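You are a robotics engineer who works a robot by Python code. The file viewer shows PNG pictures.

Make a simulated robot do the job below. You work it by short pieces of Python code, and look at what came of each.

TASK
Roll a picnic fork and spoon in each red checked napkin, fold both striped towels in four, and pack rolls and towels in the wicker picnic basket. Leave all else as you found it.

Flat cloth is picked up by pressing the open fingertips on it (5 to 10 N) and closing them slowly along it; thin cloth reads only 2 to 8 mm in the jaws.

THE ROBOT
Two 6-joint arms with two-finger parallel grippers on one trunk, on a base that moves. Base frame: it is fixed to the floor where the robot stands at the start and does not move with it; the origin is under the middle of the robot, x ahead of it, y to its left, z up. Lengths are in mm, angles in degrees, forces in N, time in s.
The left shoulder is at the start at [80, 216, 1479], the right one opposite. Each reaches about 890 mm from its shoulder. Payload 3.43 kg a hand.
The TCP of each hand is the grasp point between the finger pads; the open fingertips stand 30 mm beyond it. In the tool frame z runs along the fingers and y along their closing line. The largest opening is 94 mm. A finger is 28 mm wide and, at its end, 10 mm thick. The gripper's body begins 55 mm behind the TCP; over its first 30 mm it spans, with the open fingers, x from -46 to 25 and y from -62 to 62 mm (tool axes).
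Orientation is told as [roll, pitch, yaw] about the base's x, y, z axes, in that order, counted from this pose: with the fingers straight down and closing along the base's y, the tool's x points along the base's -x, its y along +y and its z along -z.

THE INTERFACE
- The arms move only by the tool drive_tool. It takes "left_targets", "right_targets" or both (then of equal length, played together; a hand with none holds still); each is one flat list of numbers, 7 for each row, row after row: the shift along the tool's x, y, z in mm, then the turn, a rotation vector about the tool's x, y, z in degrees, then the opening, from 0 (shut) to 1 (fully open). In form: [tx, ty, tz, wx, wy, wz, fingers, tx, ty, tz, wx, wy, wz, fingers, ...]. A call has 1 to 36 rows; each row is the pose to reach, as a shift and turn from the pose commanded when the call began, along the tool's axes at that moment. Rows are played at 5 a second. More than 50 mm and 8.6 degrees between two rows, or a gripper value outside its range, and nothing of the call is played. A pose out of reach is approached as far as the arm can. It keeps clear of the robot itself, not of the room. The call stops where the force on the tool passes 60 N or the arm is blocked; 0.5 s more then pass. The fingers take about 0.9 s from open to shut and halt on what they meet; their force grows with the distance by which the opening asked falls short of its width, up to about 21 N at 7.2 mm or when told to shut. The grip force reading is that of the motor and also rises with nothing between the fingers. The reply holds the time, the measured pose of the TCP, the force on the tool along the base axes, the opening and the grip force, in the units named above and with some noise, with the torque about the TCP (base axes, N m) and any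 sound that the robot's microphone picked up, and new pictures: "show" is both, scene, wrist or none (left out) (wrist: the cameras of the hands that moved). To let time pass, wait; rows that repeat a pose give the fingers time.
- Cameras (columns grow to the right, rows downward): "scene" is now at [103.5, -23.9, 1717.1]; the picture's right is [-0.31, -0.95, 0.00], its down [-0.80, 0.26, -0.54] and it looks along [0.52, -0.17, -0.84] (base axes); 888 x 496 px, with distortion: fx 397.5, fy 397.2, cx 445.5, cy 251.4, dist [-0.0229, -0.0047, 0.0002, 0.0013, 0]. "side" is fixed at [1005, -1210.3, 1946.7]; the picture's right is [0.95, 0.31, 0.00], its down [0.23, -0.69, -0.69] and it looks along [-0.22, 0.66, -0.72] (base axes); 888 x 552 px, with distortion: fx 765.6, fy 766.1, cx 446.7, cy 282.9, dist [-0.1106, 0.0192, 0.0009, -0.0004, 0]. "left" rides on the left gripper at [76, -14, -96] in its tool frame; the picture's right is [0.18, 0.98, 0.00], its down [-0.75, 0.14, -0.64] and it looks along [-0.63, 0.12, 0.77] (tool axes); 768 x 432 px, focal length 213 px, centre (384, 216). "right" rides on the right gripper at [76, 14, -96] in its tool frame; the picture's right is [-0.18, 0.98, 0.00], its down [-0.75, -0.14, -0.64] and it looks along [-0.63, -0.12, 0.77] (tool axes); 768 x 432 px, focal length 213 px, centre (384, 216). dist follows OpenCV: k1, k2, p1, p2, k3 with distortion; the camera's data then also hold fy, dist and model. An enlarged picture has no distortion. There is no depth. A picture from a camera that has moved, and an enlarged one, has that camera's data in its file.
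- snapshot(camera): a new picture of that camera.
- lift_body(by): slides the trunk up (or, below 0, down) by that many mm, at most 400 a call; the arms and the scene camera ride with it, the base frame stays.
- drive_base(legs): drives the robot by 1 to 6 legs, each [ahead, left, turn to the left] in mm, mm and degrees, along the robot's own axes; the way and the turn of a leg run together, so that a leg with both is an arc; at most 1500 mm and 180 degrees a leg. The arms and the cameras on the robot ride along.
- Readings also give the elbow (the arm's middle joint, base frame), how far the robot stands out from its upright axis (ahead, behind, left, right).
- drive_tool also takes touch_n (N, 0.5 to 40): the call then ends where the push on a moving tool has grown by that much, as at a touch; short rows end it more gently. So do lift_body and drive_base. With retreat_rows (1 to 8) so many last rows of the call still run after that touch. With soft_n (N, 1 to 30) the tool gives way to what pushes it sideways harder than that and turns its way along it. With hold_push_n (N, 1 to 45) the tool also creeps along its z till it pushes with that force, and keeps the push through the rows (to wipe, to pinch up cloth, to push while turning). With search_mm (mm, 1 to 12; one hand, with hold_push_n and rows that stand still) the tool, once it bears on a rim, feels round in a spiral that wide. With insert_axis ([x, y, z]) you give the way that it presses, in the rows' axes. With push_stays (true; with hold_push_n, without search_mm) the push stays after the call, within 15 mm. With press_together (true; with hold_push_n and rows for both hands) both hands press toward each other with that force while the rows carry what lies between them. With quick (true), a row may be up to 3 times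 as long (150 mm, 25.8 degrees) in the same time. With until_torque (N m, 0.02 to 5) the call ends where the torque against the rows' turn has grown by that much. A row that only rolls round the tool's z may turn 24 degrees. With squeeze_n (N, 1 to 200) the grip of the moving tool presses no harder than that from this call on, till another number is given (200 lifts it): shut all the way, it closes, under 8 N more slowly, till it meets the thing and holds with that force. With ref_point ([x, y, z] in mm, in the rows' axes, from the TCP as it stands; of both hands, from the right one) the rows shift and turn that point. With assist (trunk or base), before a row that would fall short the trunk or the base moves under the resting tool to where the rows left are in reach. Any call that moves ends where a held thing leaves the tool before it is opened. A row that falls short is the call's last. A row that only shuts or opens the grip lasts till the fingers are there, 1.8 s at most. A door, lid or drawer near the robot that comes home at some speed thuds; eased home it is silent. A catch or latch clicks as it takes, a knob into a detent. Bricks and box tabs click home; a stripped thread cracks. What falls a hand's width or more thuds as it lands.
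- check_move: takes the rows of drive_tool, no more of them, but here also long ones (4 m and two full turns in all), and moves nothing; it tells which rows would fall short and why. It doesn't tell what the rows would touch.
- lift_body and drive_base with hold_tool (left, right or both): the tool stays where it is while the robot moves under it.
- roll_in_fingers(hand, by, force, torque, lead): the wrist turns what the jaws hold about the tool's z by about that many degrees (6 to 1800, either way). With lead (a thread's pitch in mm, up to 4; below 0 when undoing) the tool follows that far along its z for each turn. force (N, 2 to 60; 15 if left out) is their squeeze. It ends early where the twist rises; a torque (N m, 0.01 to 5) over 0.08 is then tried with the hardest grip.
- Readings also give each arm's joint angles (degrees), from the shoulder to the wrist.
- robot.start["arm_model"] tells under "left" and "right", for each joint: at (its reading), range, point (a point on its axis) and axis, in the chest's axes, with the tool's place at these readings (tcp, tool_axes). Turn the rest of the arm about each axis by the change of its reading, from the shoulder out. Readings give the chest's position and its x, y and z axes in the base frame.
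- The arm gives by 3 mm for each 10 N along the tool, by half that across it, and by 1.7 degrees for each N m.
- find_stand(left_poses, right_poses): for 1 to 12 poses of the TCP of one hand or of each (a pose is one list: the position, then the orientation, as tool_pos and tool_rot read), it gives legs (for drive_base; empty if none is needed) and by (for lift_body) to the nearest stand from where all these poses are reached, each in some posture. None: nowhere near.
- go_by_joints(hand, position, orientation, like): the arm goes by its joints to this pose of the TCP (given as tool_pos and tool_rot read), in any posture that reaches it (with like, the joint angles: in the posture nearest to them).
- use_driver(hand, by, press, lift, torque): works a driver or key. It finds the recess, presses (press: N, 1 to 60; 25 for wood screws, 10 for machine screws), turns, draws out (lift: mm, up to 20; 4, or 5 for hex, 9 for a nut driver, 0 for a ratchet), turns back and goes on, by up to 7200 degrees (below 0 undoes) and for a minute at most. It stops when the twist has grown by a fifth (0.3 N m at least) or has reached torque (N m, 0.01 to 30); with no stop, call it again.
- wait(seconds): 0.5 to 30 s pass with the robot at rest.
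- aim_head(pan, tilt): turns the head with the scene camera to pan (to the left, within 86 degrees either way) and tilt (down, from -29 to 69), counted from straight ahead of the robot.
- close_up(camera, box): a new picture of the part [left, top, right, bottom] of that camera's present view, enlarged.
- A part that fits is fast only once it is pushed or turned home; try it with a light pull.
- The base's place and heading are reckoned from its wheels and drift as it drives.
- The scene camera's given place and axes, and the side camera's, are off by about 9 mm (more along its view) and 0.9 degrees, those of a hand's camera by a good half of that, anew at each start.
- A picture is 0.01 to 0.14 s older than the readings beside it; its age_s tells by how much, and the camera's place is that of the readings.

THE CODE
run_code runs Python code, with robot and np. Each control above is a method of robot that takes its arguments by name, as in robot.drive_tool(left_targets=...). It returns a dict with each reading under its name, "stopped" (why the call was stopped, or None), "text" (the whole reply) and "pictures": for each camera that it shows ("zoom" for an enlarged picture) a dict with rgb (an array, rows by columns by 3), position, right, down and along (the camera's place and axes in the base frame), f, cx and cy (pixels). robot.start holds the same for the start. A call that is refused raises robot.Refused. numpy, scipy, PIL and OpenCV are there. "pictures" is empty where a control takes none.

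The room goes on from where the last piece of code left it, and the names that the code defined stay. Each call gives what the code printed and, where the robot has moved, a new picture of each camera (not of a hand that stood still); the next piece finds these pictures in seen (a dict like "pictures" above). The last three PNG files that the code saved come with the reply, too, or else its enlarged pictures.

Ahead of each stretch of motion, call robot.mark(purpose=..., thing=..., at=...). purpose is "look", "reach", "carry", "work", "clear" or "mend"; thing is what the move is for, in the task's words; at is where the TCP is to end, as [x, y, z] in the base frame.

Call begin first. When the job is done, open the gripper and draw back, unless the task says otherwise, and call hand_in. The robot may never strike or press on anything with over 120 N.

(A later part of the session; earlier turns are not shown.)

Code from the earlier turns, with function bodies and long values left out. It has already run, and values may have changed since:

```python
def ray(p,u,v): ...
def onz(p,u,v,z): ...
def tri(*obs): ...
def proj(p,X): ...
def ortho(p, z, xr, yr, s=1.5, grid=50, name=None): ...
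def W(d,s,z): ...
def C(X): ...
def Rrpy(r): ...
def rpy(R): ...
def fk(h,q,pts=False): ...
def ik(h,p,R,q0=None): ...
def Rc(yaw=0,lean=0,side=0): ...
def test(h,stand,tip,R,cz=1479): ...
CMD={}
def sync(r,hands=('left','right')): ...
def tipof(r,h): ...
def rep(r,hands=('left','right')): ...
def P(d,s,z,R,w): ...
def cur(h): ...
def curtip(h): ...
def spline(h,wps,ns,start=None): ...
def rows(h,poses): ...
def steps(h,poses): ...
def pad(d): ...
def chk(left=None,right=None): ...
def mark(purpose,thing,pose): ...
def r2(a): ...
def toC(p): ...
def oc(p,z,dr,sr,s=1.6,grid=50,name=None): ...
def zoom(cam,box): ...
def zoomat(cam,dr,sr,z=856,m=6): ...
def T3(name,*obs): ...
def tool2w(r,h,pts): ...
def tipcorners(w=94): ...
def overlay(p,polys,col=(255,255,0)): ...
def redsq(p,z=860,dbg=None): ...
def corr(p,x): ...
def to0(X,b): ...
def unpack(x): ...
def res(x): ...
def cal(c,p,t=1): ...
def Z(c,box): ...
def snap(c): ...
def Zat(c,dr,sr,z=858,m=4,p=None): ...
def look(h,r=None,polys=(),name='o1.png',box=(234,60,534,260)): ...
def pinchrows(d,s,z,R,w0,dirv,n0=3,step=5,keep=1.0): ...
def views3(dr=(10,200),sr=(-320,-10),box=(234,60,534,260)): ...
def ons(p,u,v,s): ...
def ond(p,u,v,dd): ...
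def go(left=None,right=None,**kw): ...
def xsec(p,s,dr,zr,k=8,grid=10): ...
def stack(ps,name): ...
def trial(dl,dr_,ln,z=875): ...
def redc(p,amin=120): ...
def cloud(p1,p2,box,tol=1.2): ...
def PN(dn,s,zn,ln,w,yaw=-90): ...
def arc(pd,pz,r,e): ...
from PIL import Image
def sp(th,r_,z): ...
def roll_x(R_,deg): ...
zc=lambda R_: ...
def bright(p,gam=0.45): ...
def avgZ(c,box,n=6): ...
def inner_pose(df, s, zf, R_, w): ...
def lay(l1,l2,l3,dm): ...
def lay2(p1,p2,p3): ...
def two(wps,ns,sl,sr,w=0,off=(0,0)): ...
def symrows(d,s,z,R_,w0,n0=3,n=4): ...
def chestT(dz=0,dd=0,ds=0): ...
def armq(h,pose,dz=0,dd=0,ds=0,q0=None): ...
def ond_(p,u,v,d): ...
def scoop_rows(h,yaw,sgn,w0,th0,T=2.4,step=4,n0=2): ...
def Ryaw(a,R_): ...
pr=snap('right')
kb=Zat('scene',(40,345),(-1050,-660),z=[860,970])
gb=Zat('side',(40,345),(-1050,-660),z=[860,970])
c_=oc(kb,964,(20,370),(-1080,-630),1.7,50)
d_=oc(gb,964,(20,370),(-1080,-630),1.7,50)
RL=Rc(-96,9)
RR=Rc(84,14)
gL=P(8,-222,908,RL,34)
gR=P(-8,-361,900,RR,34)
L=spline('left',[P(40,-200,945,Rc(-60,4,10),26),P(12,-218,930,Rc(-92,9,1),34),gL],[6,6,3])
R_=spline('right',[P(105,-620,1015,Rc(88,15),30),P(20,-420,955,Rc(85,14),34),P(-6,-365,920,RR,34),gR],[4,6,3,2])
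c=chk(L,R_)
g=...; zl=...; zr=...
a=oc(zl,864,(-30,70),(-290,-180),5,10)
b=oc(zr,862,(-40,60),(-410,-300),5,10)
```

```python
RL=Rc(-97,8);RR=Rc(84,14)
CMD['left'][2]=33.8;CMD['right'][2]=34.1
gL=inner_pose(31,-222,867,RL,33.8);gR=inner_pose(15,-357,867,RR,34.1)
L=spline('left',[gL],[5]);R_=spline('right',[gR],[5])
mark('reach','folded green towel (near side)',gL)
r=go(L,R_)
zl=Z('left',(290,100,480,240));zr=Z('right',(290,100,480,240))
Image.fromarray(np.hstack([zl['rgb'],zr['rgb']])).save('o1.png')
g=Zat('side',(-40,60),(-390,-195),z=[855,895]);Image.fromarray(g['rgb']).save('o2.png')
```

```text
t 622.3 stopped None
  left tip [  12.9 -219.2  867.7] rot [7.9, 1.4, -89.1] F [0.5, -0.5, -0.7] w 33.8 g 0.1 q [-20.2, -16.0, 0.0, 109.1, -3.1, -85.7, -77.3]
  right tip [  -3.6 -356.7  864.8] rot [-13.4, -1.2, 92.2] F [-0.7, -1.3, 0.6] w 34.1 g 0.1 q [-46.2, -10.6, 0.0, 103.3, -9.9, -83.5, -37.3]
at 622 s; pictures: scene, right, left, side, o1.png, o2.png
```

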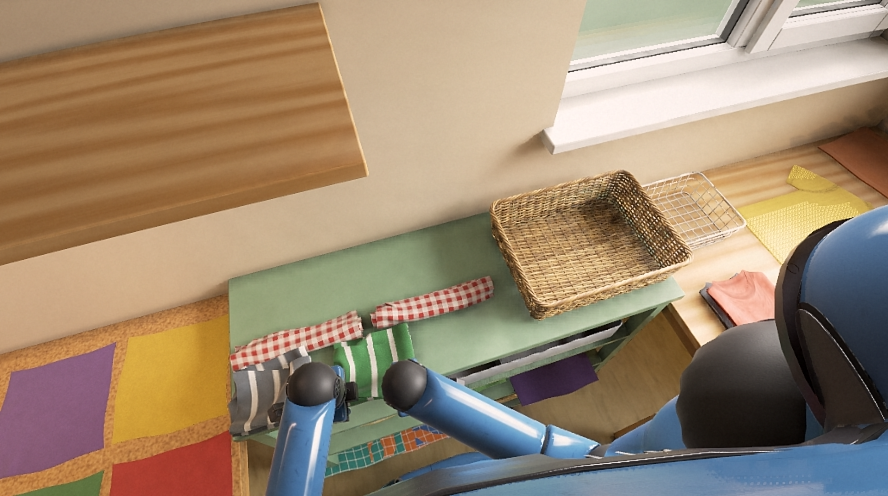

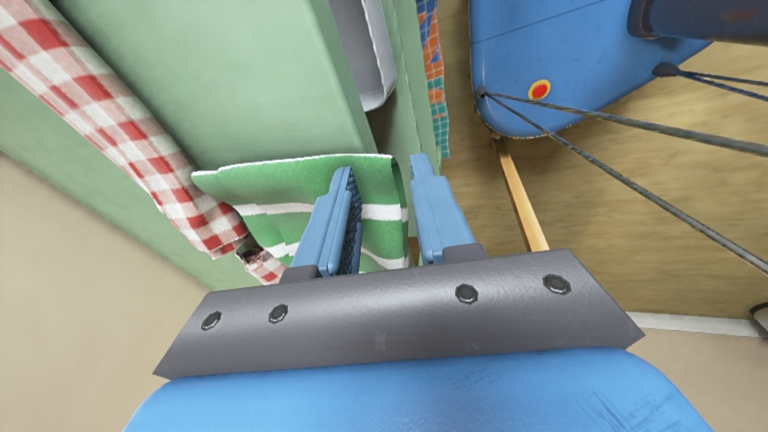

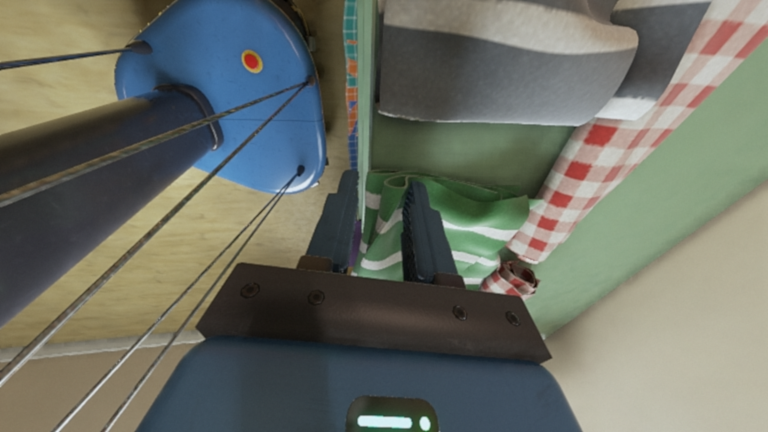

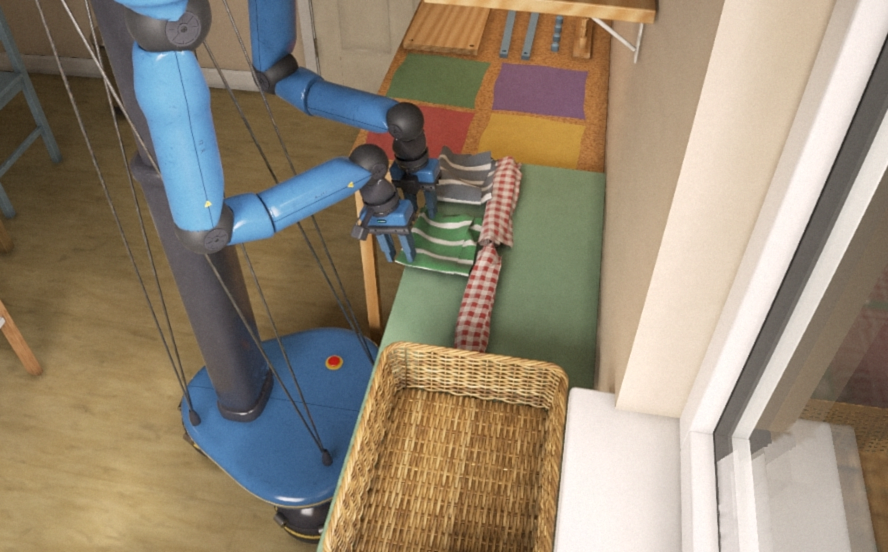

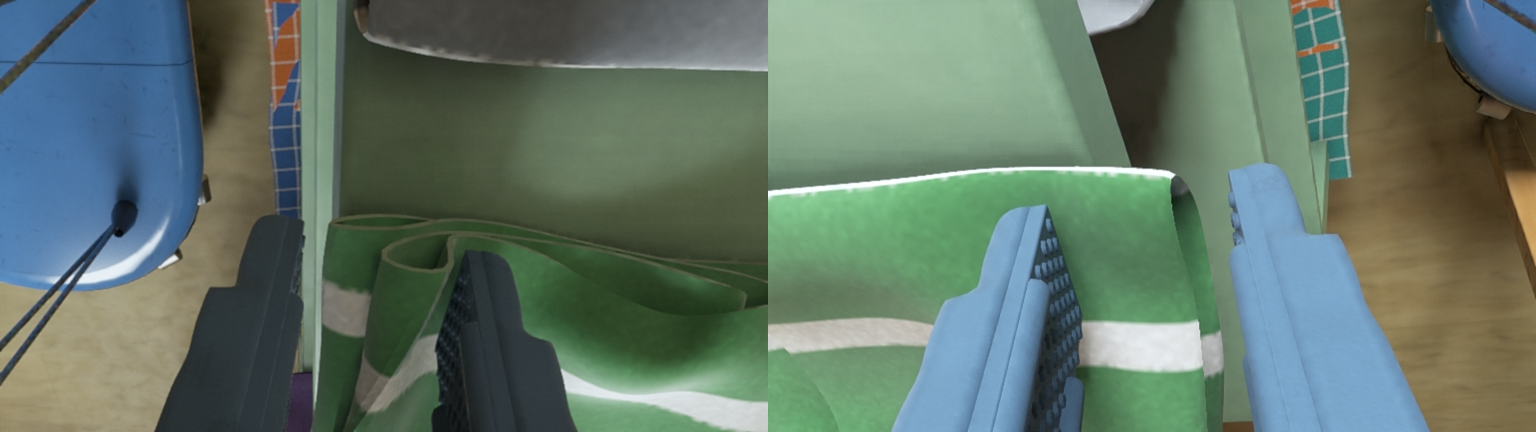

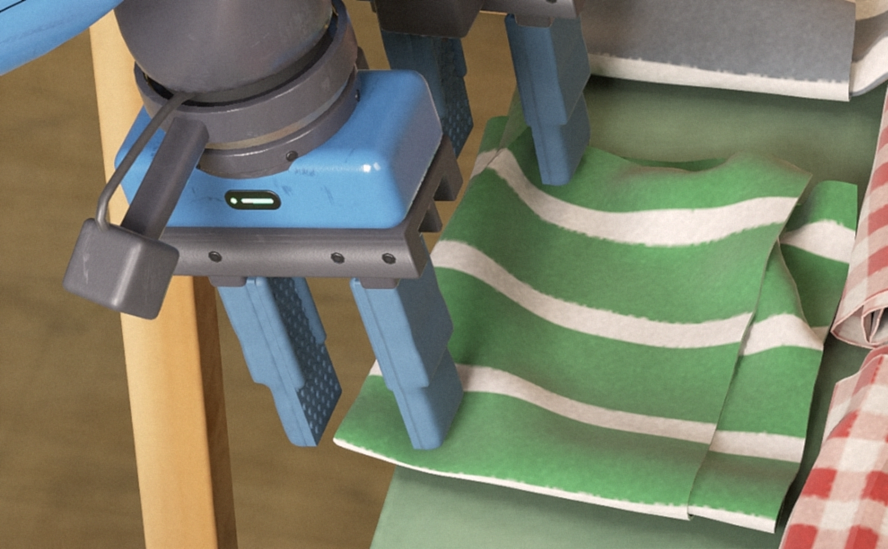

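```python
def scoop_d(df,s,zf,R_,w0,n0=4,step=5,wend=7,zd=0):
    ws=[w0]*n0+list(np.arange(w0-step,9,-step))+[0,0,0];out=[];prev=w0
    for i,w in enumerate(ws):
        we=max((prev+w)/2 if w>0 else prev-step,wend);prev=max(w,wend) if w>0 else we
        p=inner_pose(df+0.01*i,s,zf-zd*min(1,(i+1)/2),R_,we);out.append((p[0],p[1],float(w)))
    return out
L=scoop_d(31,-222,867,RL,33.8,zd=2);R_=scoop_d(15,-357,867,RR,34.1,zd=1.5)
print(len(L),len(R_))
mark('reach','folded green towel (pinch near side)',L[-1])
r=go(L,R_,hold_push_n=6)
zl=Z('left',(290,100,480,240));zr=Z('right',(290,100,480,240))
Image.fromarray(np.hstack([zl['rgb'],zr['rgb']])).save('o1.png')
g=Zat('side',(-40,60),(-390,-195),z=[855,895]);Image.fromarray(g['rgb']).save('o2.png')
```

```text
11 12
t 625.1 stopped None
  left tip [  26.3 -221.3  867.4] rot [8.1, 1.2, -89.1] F [-2.1, -1.2, 6.8] w 5.6 g 14.0 q [-19.4, -13.8, 0.0, 107.2, -2.8, -85.7, -78.0]
  right tip [  10.2 -357.6  865.7] rot [-13.9, -1.3, 91.9] F [-2.2, -2.5, 6.9] w 7.2 g 14.8 q [-44.3, -9.2, 0.0, 101.9, -10.0, -83.1, -38.8]
at 625 s; pictures: scene, right, left, side, o1.png, o2.png
```

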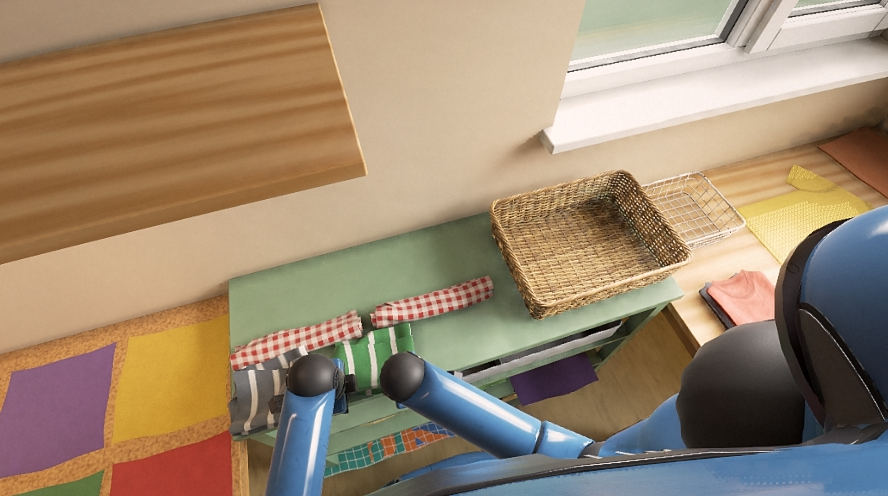

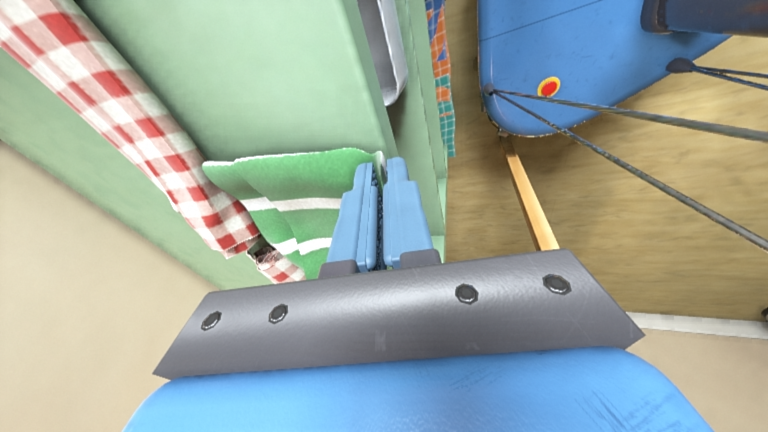

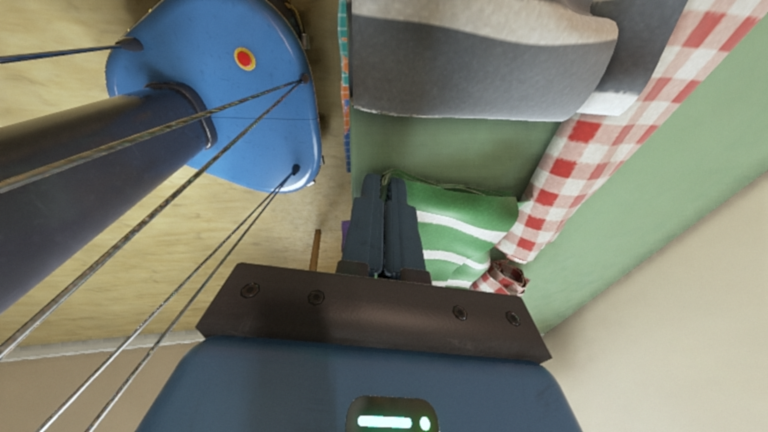

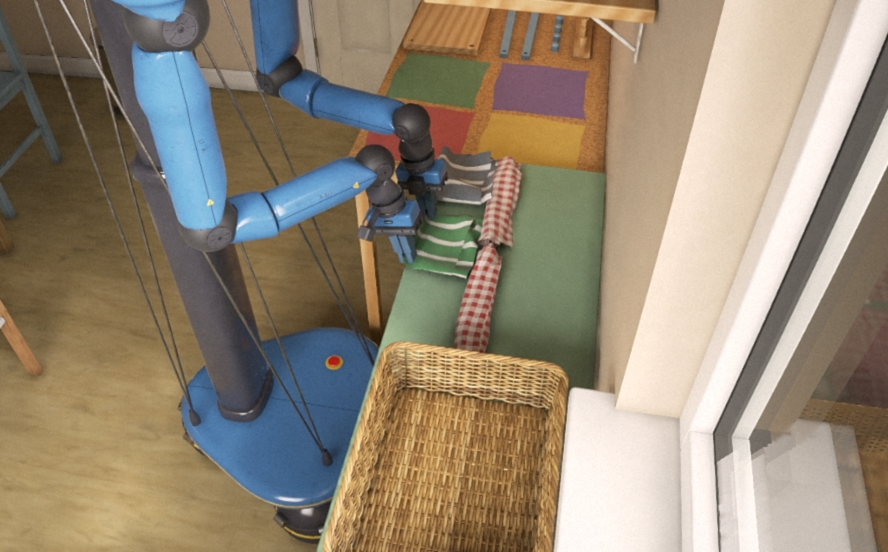

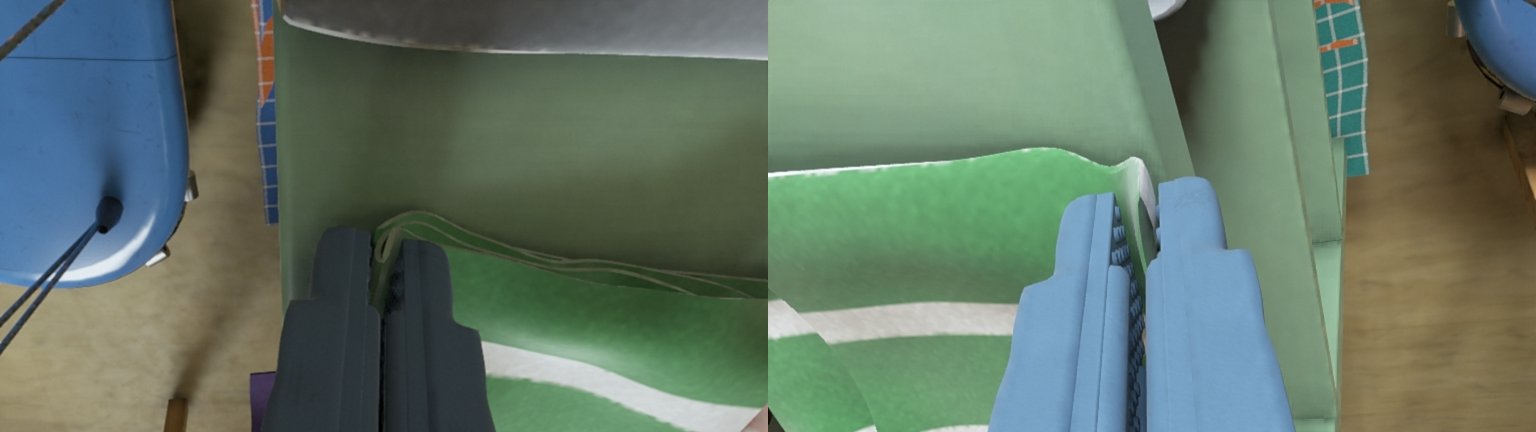

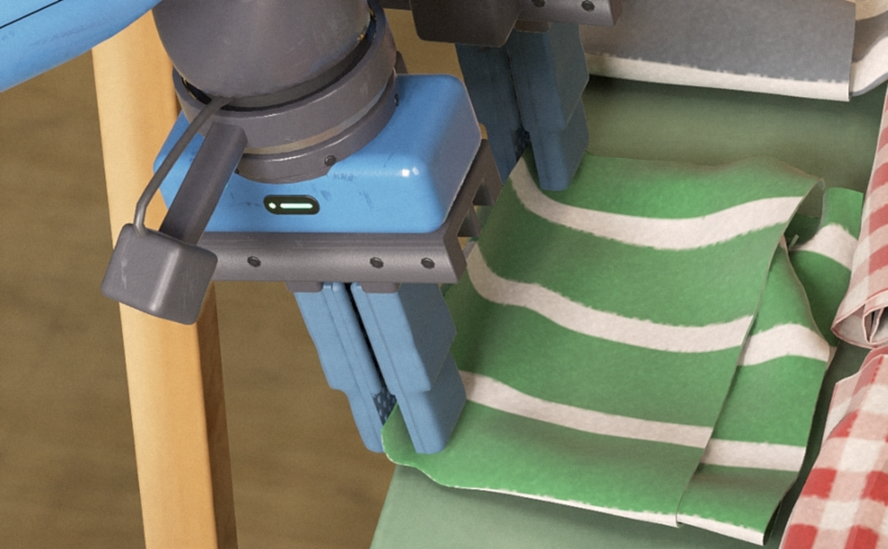

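```python
L=spline('left',[P(40,-221.5,915,Rc(-96,9),0),P(72,-221.5,985,Rc(-93,14),0),P(110,-221,1060,Rc(-91,24),0),P(135,-221,1112,Rc(-90,32),0)],[3,3,3,3])
R_=spline('right',[P(26,-357.5,915,Rc(85,13),0),P(64,-358,985,Rc(87,15),0),P(107,-358.5,1060,Rc(89,24),0),P(135,-358.5,1112,Rc(90,32),0)],[3,3,3,3])
c=chk(L,R_)
if 'every row is in reach' in c['text']:
    mark('carry','folded green towel',L[-1])
    r=go(L,R_)
    zl=Z('left',(300,20,620,260));zr=Z('right',(300,20,620,260))
    Image.fromarray(np.hstack([zl['rgb'],zr['rgb']])).save('o1.png')
    g=Zat('side',(100,230),(-390,-195),z=[960,1125]);Image.fromarray(g['rgb']).save('o2.png')
    k=Zat('scene',(100,230),(-390,-195),z=[960,1100]);Image.fromarray(k['rgb']).save('o3.png')
```

```text
{'left': (12, (np.float64(28.2), np.float64(3.4))), 'right': (12, (np.float64(29.1), np.float64(3.1)))} every row is in reach
t 627.9 stopped None
  left tip [ 135.9 -220.8 1112.1] rot [31.8, 0.1, -82.2] F [-0.6, -1.9, -1.2] w 3.4 g 20.5 q [-18.1, -0.7, 0.0, 135.1, -9.5, -103.7, -77.2]
  right tip [ 136.6 -359.6 1112.3] rot [-31.2, 0.2, 97.9] F [-1.3, -0.2, 0.4] w 4.3 g 21.2 q [-36.9, 7.4, 0.0, 125.6, -19.2, -106.4, -62.6]
at 629 s; pictures: scene, right, left, side, o1.png, o2.png, o3.png
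```

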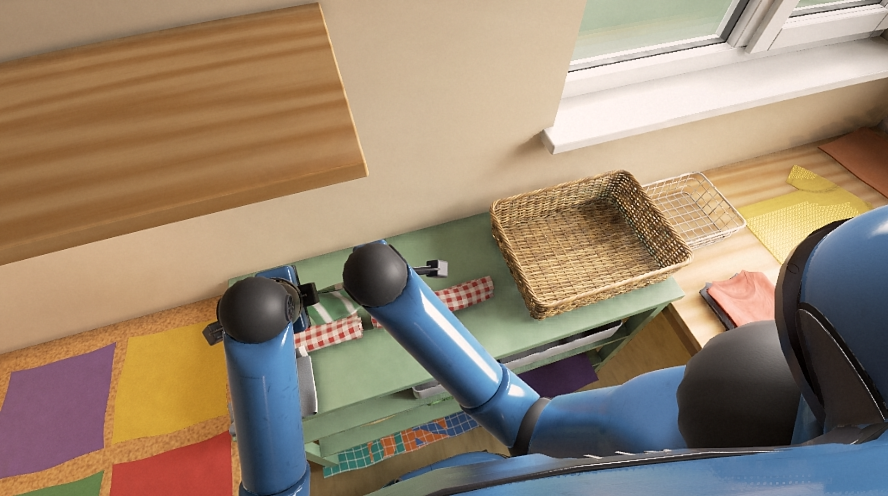

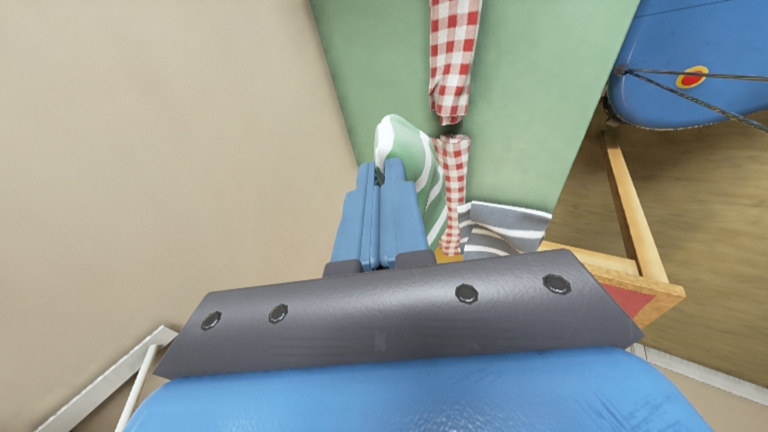

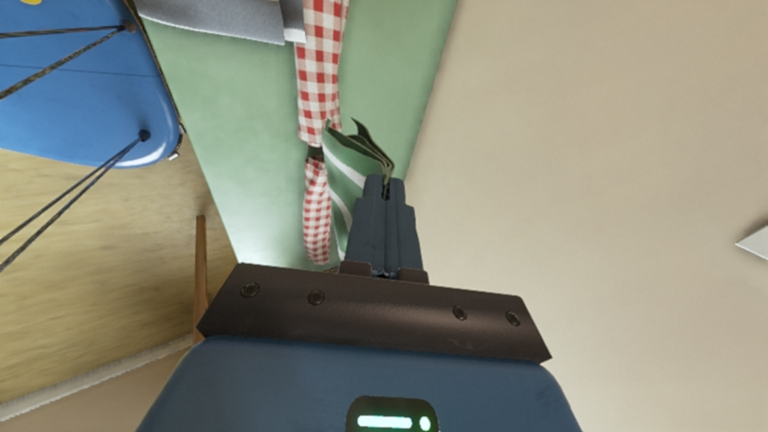

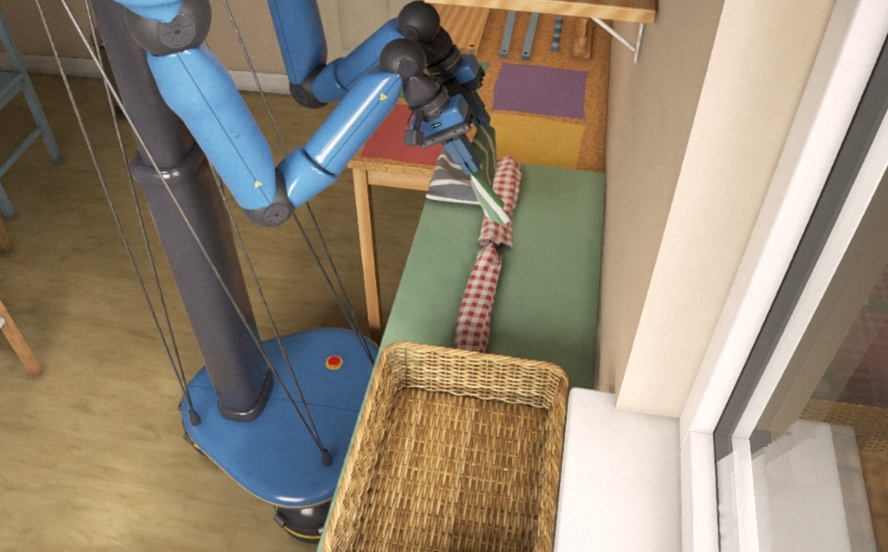

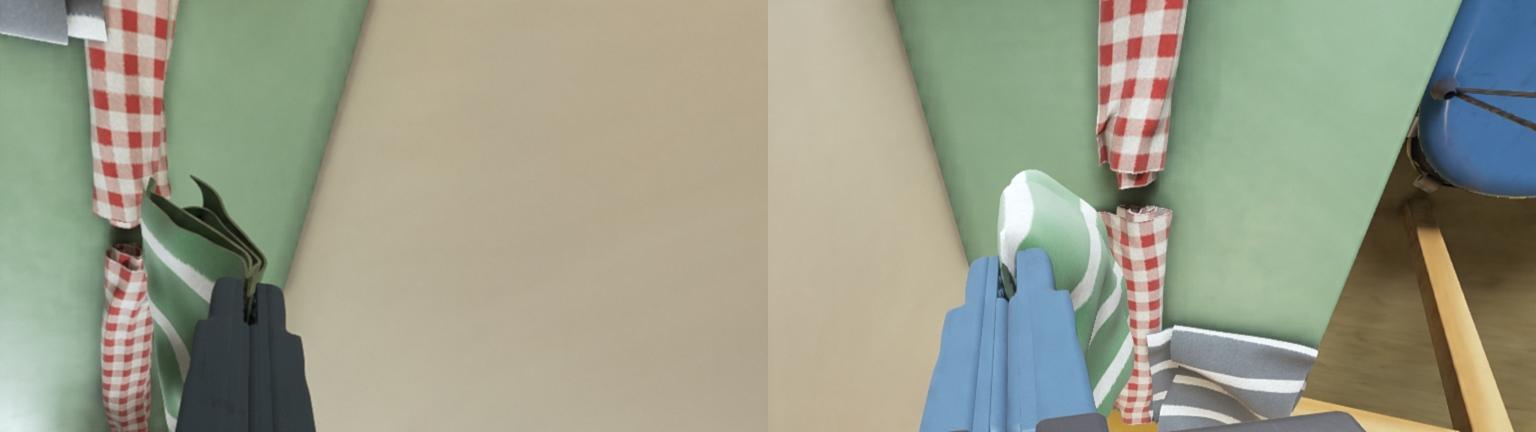

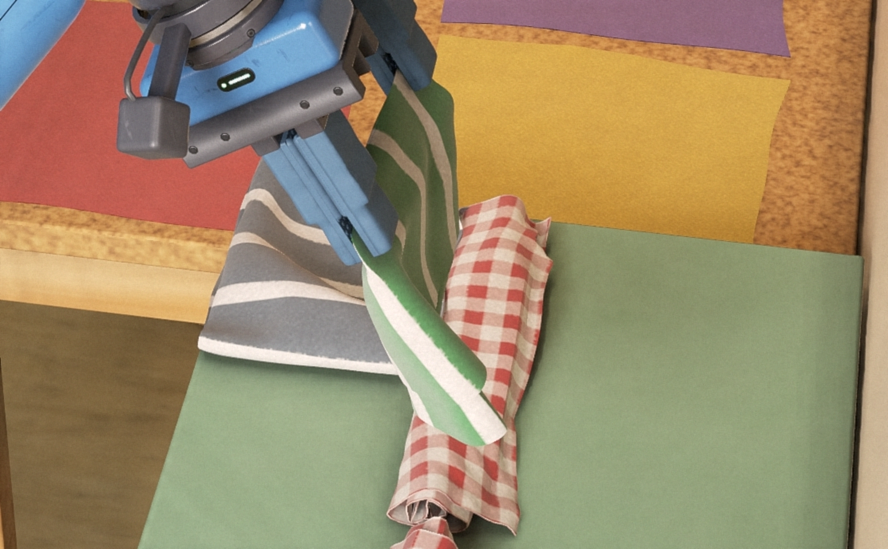

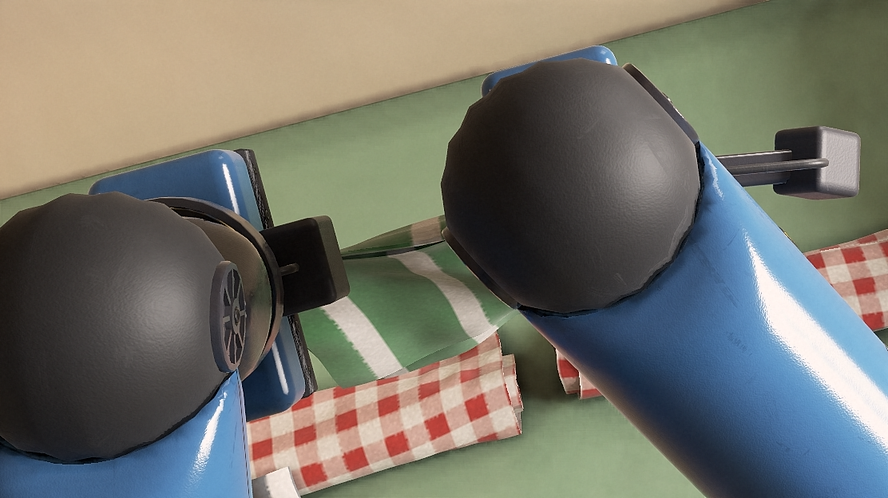

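```python
z1=avgZ('left',(305,105,415,195),5);Image.fromarray(bright(z1,0.5)).save('o1.png')
T3('spine bottom',(g,505,432),(zr,252,172))
T3('L1 corner',(k,325,378),(zl,147,192))
T3('bottom mid',(k,400,372),(zl,150,272))
```

```text
spine bottom [ 204.7 -360.2  996.5] [3.2, 3.2]
L1 corner [ 135.4 -215.2 1002.8] [1.0, 1.0]
bottom mid [ 126.1 -253.3 1018.5] [7.1, 7.1]
at 629 s; pictures: o1.png
```

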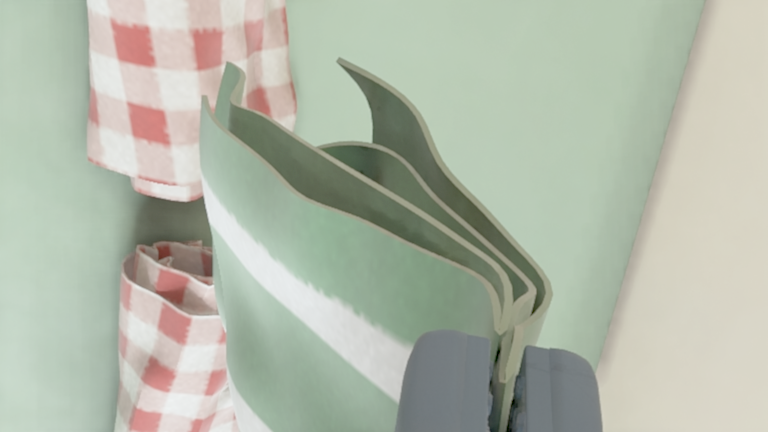

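```python
for dd,ds in [(0,-339),(0,-360),(25,-350)]:
    print('base',dd,ds)
    for (d,z,ln) in [(190,1110,32),(235,1015,5),(285,988,14),(285,988,20),(250,955,18),(215,915,24),(188,884,28)]:
        a=armq('left',P(d,-866,z,Rc(-90,ln),0),0,dd,ds);b=armq('right',P(d,-1003,z,Rc(90,ln),0),0,dd,ds)
        print('  ',d,z,ln,np.round(a[0]),np.round(a[1],1),np.round(b[0]),np.round(b[1],1),np.round(a[2][3]),np.round(b[2][3]))
```

```text
base 0 -339
   190 1110 32 [-51.  30.   0.  89. -24. -97. -48.] 0.0 [  17.    6.    0.  126.    9. -101. -103.] 0.0 [-123. -639. 1185.] [-183. -927. 1123.]
   235 1015 5 [-40.  49.   0.  45.  -3. -90. -50.] 0.0 [  12.   23.    0.   90.    1. -108. -101.] 0.0 [ -31. -663. 1267.] [ -86. -940. 1159.]
   285 988 14 [-39.  55.   0.  26.  -9. -70. -49.] 0.0 [  12.   24.    0.   83.    3.  -93. -101.] 0.0 [ -12. -673. 1302.] [ -81. -940. 1162.]
   285 988 20 [-41.  48.   0.  39. -13. -72. -47.] 0.0 [  12.   20.    0.   87.    4.  -88. -101.] 0.0 [ -36. -663. 1262.] [-103. -938. 1150.]
   250 955 18 [-42.  43.   0.  43. -13. -73. -46.] 0.0 [  13.   15.    0.   89.    4.  -86. -102.] 0.0 [ -56. -656. 1238.] [-132. -933. 1138.]
   215 915 24 [-46.  34.   0.  50. -18. -68. -39.] 0.0 [  15.    5.    0.   93.    6.  -75. -105.] 0.0 [ -97. -642. 1200.] [-190. -922. 1121.]
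   188 884 28 [-50.  30.   0.  51. -24. -63. -33.] 0.0 [  17.   -1.    0.   93.    8.  -66. -108.] 0.0 [-122. -634. 1182.] [-228. -913. 1116.]
base 0 -360
   190 1110 32 [-49.  28.   0.  93. -24. -98. -49.] 0.0 [  14.    6.    0.  127.    7. -101. -100.] 0.0 [-126. -647. 1176.] [-186. -943. 1122.]
   235 1015 5 [-39.  45.   0.  51.  -3. -93. -52.] 0.0 [  10.   22.    0.   91.    1. -108.  -99.] 0.0 [ -37. -669. 1249.] [ -88. -953. 1157.]
   285 988 14 [-38.  49.   0.  38.  -9. -76. -51.] 0.0 [ 10.  23.   0.  84.   2. -93. -99.] 0.0 [ -23. -675. 1270.] [ -83. -953. 1160.]
   285 988 20 [-39.  44.   0.  47. -13. -75. -50.] 0.0 [ 10.  19.   0.  88.   3. -88. -99.] 0.0 [ -44. -667. 1242.] [-105. -951. 1149.]
   250 955 18 [-41.  39.   0.  50. -12. -75. -48.] 0.0 [  11.   14.    0.   90.    3.  -86. -100.] 0.0 [ -64. -661. 1221.] [-135. -947. 1136.]
   215 915 24 [-45.  31.   0.  56. -18. -70. -42.] 0.0 [  12.    4.    0.   94.    5.  -75. -102.] 0.0 [-106. -646. 1186.] [-194. -939. 1120.]
   188 884 28 [-48.  26.   0.  57. -23. -65. -36.] 0.0 [  13.   -2.    0.   94.    7.  -65. -104.] 0.0 [-131. -637. 1169.] [-233. -931. 1115.]
base 25 -350
   190 1110 32 [ -52.   27.    0.   95.  -25. -100.  -47.] 0.0 [  17.    3.    0.  131.    9. -102. -102.] 0.0 [-113. -639. 1172.] [-181. -931. 1118.]
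   235 1015 5 [-41.  42.   0.  57.  -3. -95. -50.] 0.0 [  12.   19.    0.   96.    1. -110. -101.] 0.0 [ -29. -659. 1235.] [ -83. -945. 1148.]
   285 988 14 [-40.  45.   0.  46.  -9. -80. -50.] 0.0 [  11.   19.    0.   89.    3.  -95. -100.] 0.0 [ -17. -664. 1248.] [ -79. -945. 1149.]
   285 988 20 [-41.  40.   0.  53. -13. -78. -48.] 0.0 [  12.   16.    0.   94.    4.  -90. -101.] 0.0 [ -37. -657. 1227.] [-101. -942. 1140.]
   250 955 18 [-43.  36.   0.  55. -12. -78. -46.] 0.0 [  13.   10.    0.   95.    4.  -88. -102.] 0.0 [ -56. -650. 1208.] [-131. -937. 1129.]
   215 915 24 [-48.  28.   0.  60. -18. -72. -40.] 0.0 [  14.    1.    0.   98.    6.  -76. -104.] 0.0 [ -96. -634. 1177.] [-191. -926. 1117.]
   188 884 28 [-51.  24.   0.  60. -23. -67. -33.] 0.0 [  16.   -5.    0.   98.    8.  -66. -107.] 0.0 [-120. -625. 1163.] [-229. -916. 1115.]
at 629 s; pictures: none, as the robot has not moved
```

```python
mark('carry','folded green towel (to the basket)',P(135,-571,1112,Rc(-90,32),0))
r=robot.drive_base(legs=[[0,-350,0]]);sync(r);rep(r);CMD['left'][2]=0;CMD['right'][2]=0
print(r['robot x, y, heading'],C(list(r['robot x, y, heading'][:2])+[0]))
sd=snap('side');sc=snap('scene')
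kb=Zat('scene',(40,345),(-1050,-660),z=[860,970],p=sc)
Image.fromarray(oc(kb,964,(20,370),(-1080,-630),1.7,50)).save('o1.png')
```

```text
t 631.7 stopped None
  left tip [ 140.1 -571.9 1111.8] rot [31.7, 0.2, -82.3] F [0.7, -1.0, -1.3] w 3.4 g 21.4 q [-18.1, -0.6, 0.0, 135.1, -9.5, -103.8, -77.2]
  right tip [ 139.9 -710.4 1112. ] rot [-31.6, 0.1, 97.8] F [-0.6, 0.9, -1.2] w 4.3 g 21.5 q [-37.1, 7.1, 0.0, 125.7, -19.5, -105.9, -62.5]
[298.5, -565.0, 8.2] [-333.8 -696.6    0. ]
at 632 s; pictures: scene, right, left, side, o1.png
```

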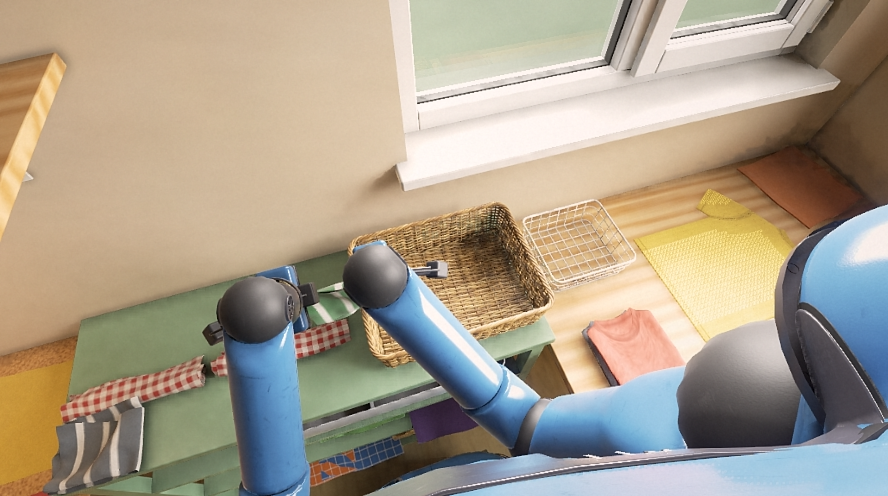

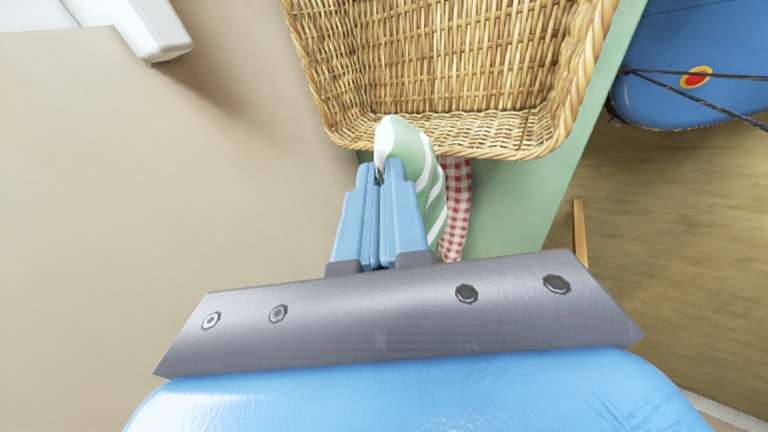

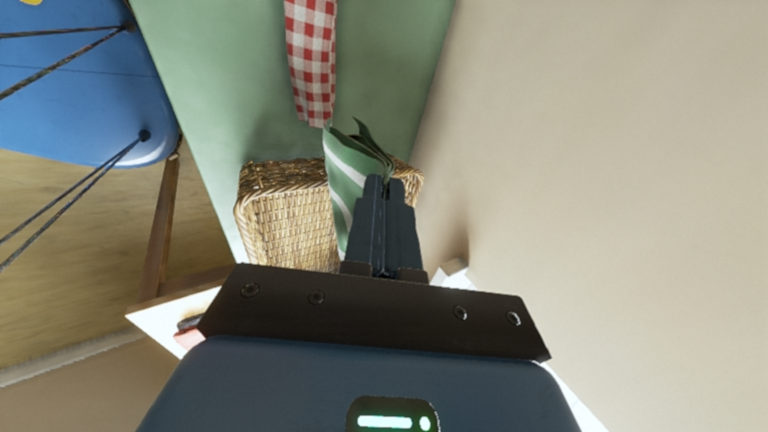

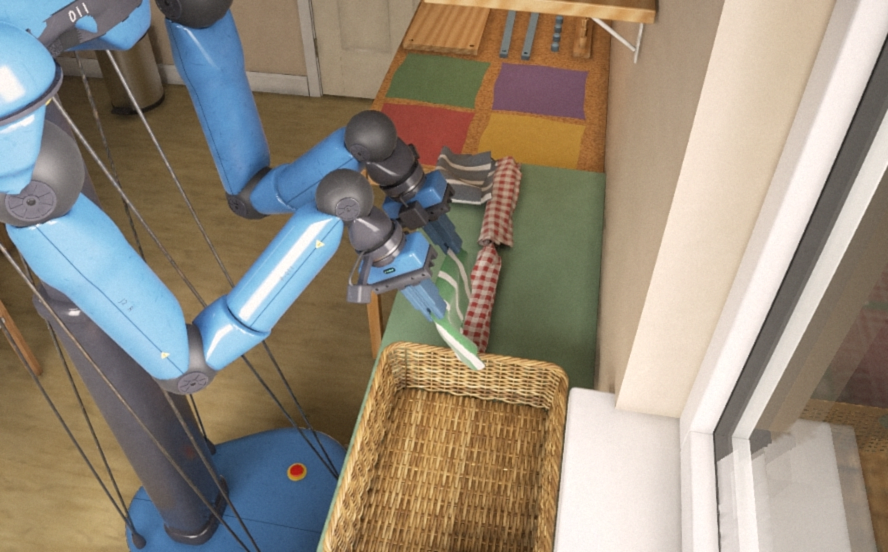

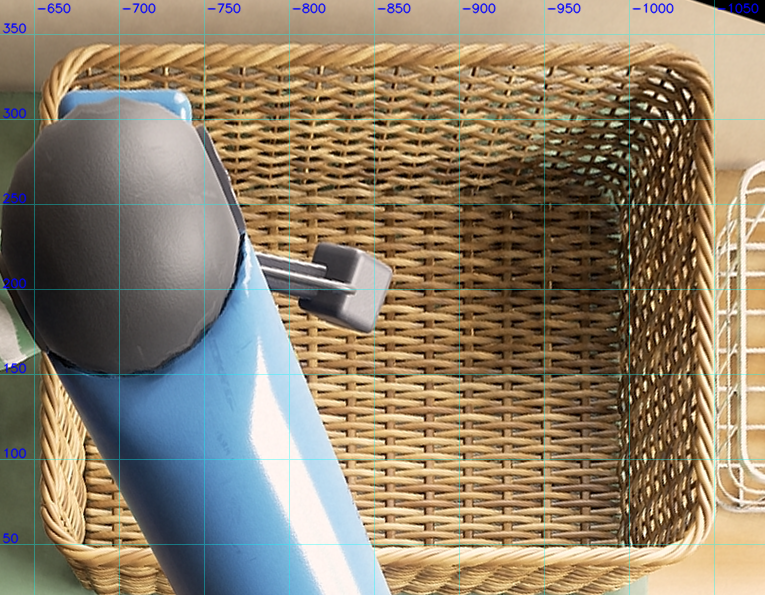

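```python
def pair(wps,ns,w=0,yl=-90,yr=90):
    L=spline('left',[P(d+dl,s,z,Rc(yl,ln),w) for d,s,z,ln,dl,sp in wps],ns)
    R=spline('right',[P(d,s-sp,z,Rc(yr,ln),w) for d,s,z,ln,dl,sp in wps],ns)
    return L,R
L,R_=pair([(170,-760,1108,31,0,138),(205,-856,1075,22,3,138),(240,-858,1015,6,8,138)],[5,4,4])
c=chk(L,R_)
if 'every row is in reach' in c['text']:
    mark('carry','folded green towel (into the basket)',L[-1])
    r=go(L,R_)
    z1=avgZ('left',(305,90,445,195),4);Image.fromarray(bright(z1,0.5)).save('o1.png')
    zr=Z('right',(260,40,520,240));Image.fromarray(zr['rgb']).save('o2.png')
    k=Zat('scene',(200,320),(-1030,-830),z=[866,1010]);Image.fromarray(k['rgb']).save('o3.png')
```

```text
{'left': (13, (np.float64(44.1), np.float64(4.0))), 'right': (13, (np.float64(44.0), np.float64(4.0)))} every row is in reach
t 635.6 stopped None
  left tip [ 249.1 -857.  1014.8] rot [6.1, -0.1, -82.3] F [1.0, -1.4, -1.6] w 3.4 g 20.8 q [-38.2, 46.2, 0.0, 49.4, -3.6, -90.7, -52.5]
  right tip [ 241.4 -995.1 1014.9] rot [-6.1, 0.3, 97.8] F [0.6, 0.6, -1.0] w 4.3 g 20.8 q [9.9, 21.8, 0.0, 91.7, 0.8, -107.4, -99.3]
at 636 s; pictures: scene, right, left, side, o1.png, o2.png, o3.png
```

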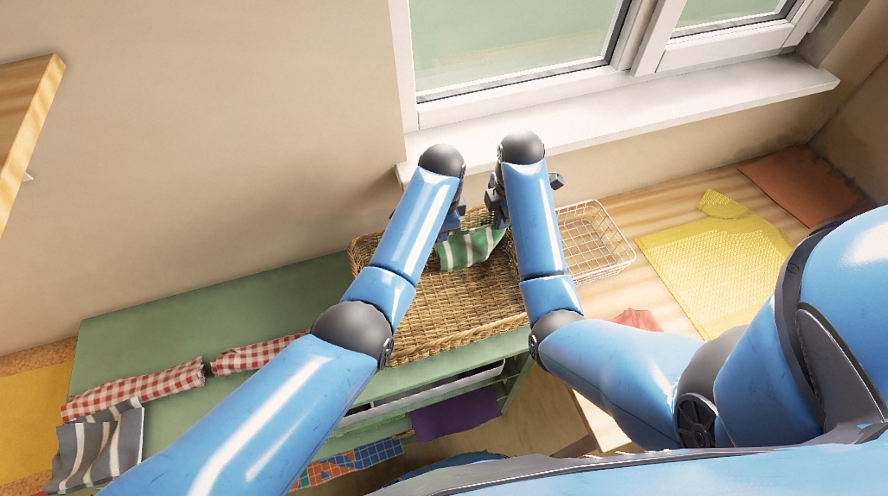

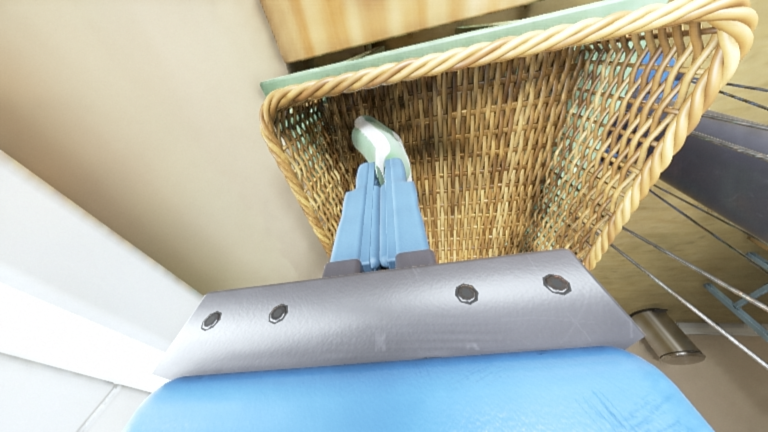

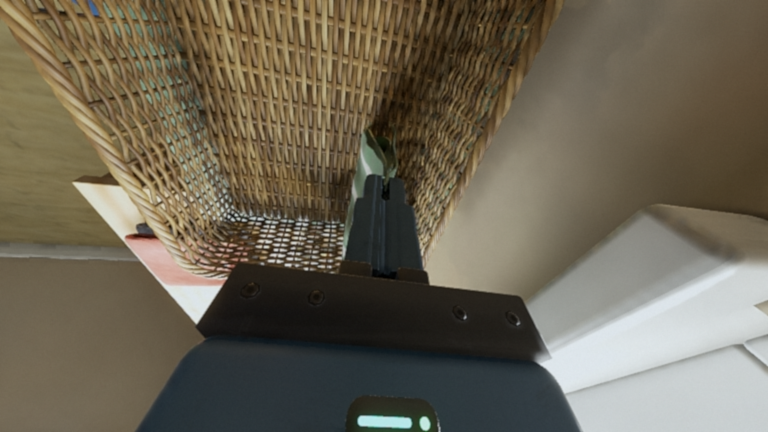

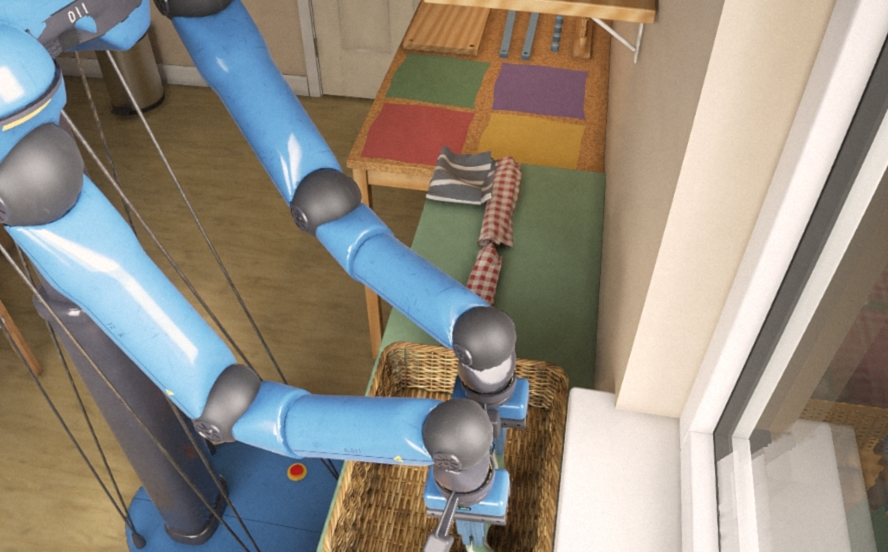

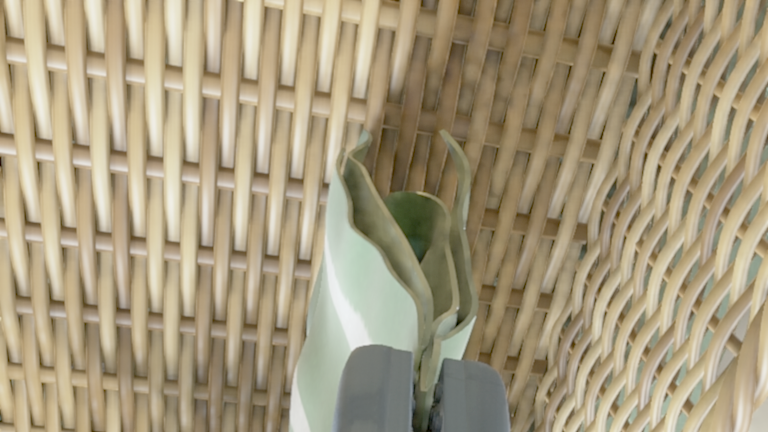

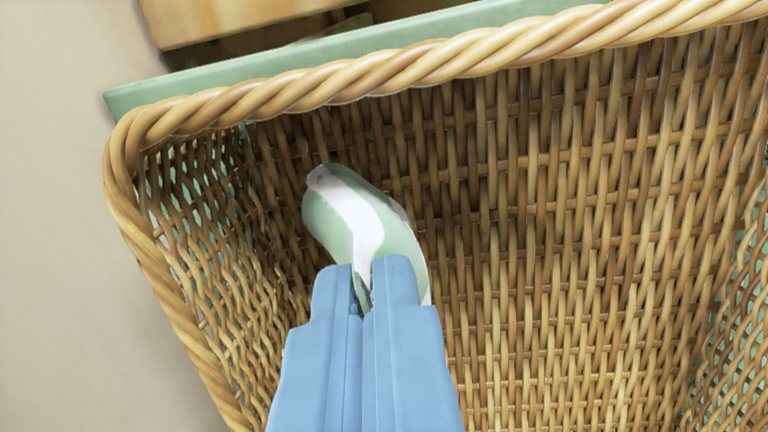

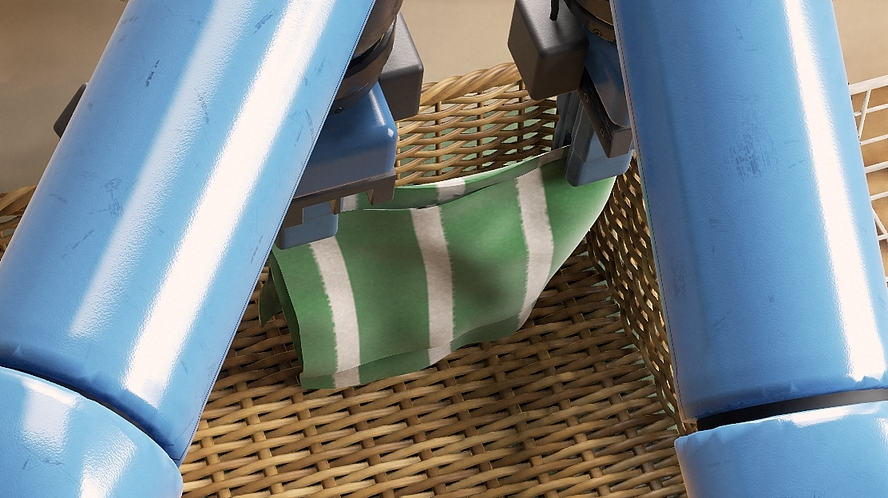

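```python
T3('L2 corner',(k,302,389),(z1,367,133))
T3('L1 corner',(k,300,373),(z1,343,152))
T3('L4 corner',(k,262,324),(z1,442,131))
for z in (890,900,910):
    print(z,C(onz(k,436,362,z)),C(onz(k,520,328,z)),C(onz(zr,312,175,z)))
```

```text
L2 corner [ 247.2 -856.2  865.5] [0.2, 0.2]
L1 corner [ 238.8 -852.8  896.8] [0.0, 0.0]
L4 corner [ 261.1 -839.4  914.6] [1.1, 1.1]
890 [ 227.4 -921.5  890. ] [ 233.2 -969.3  890. ] [  283.8 -1000.    890. ]
900 [ 221.9 -919.   900. ] [ 227.6 -966.3  900. ] [  281.  -1002.5   900. ]
910 [ 216.4 -916.6  910. ] [ 222.  -963.2  910. ] [  278.2 -1005.1   910. ]
at 636 s; pictures: none, as the robot has not moved
```

```python
L,R_=pair([(242,-858,984,7,6,138),(262,-858,979,9,10,138),(278,-858,978,12,13,138)],[3,2,2])
c=chk(L,R_)
if 'every row is in reach' in c['text']:
    mark('carry','folded green towel (lower edge to the far wall)',L[-1])
    r=go(L,R_)
    z1=avgZ('left',(305,90,445,195),4);Image.fromarray(bright(z1,0.5)).save('o1.png')
    zr=Z('right',(260,40,520,240));Image.fromarray(zr['rgb']).save('o2.png')
    k=Zat('scene',(200,320),(-1030,-830),z=[866,1010]);Image.fromarray(k['rgb']).save('o3.png')
```

```text
{'left': (7, (np.float64(14.2), np.float64(1.5))), 'right': (7, (np.float64(13.9), np.float64(1.5)))} every row is in reach
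t 638.4 stopped None
  left tip [ 291.3 -857.6  977.8] rot [12.0, -0.1, -82.3] F [0.5, -0.9, -1.6] w 3.4 g 21.6 q [-37.2, 53.9, 0.0, 26.9, -7.5, -71.2, -51.5]
  right tip [ 278.2 -995.   978.6] rot [-12.0, 0.1, 97.8] F [-0.3, -0.6, -1.4] w 4.3 g 20.6 q [9.7, 22.5, 0.0, 83.3, 1.8, -93.9, -99.0]
at 639 s; pictures: scene, right, left, side, o1.png, o2.png, o3.png
```

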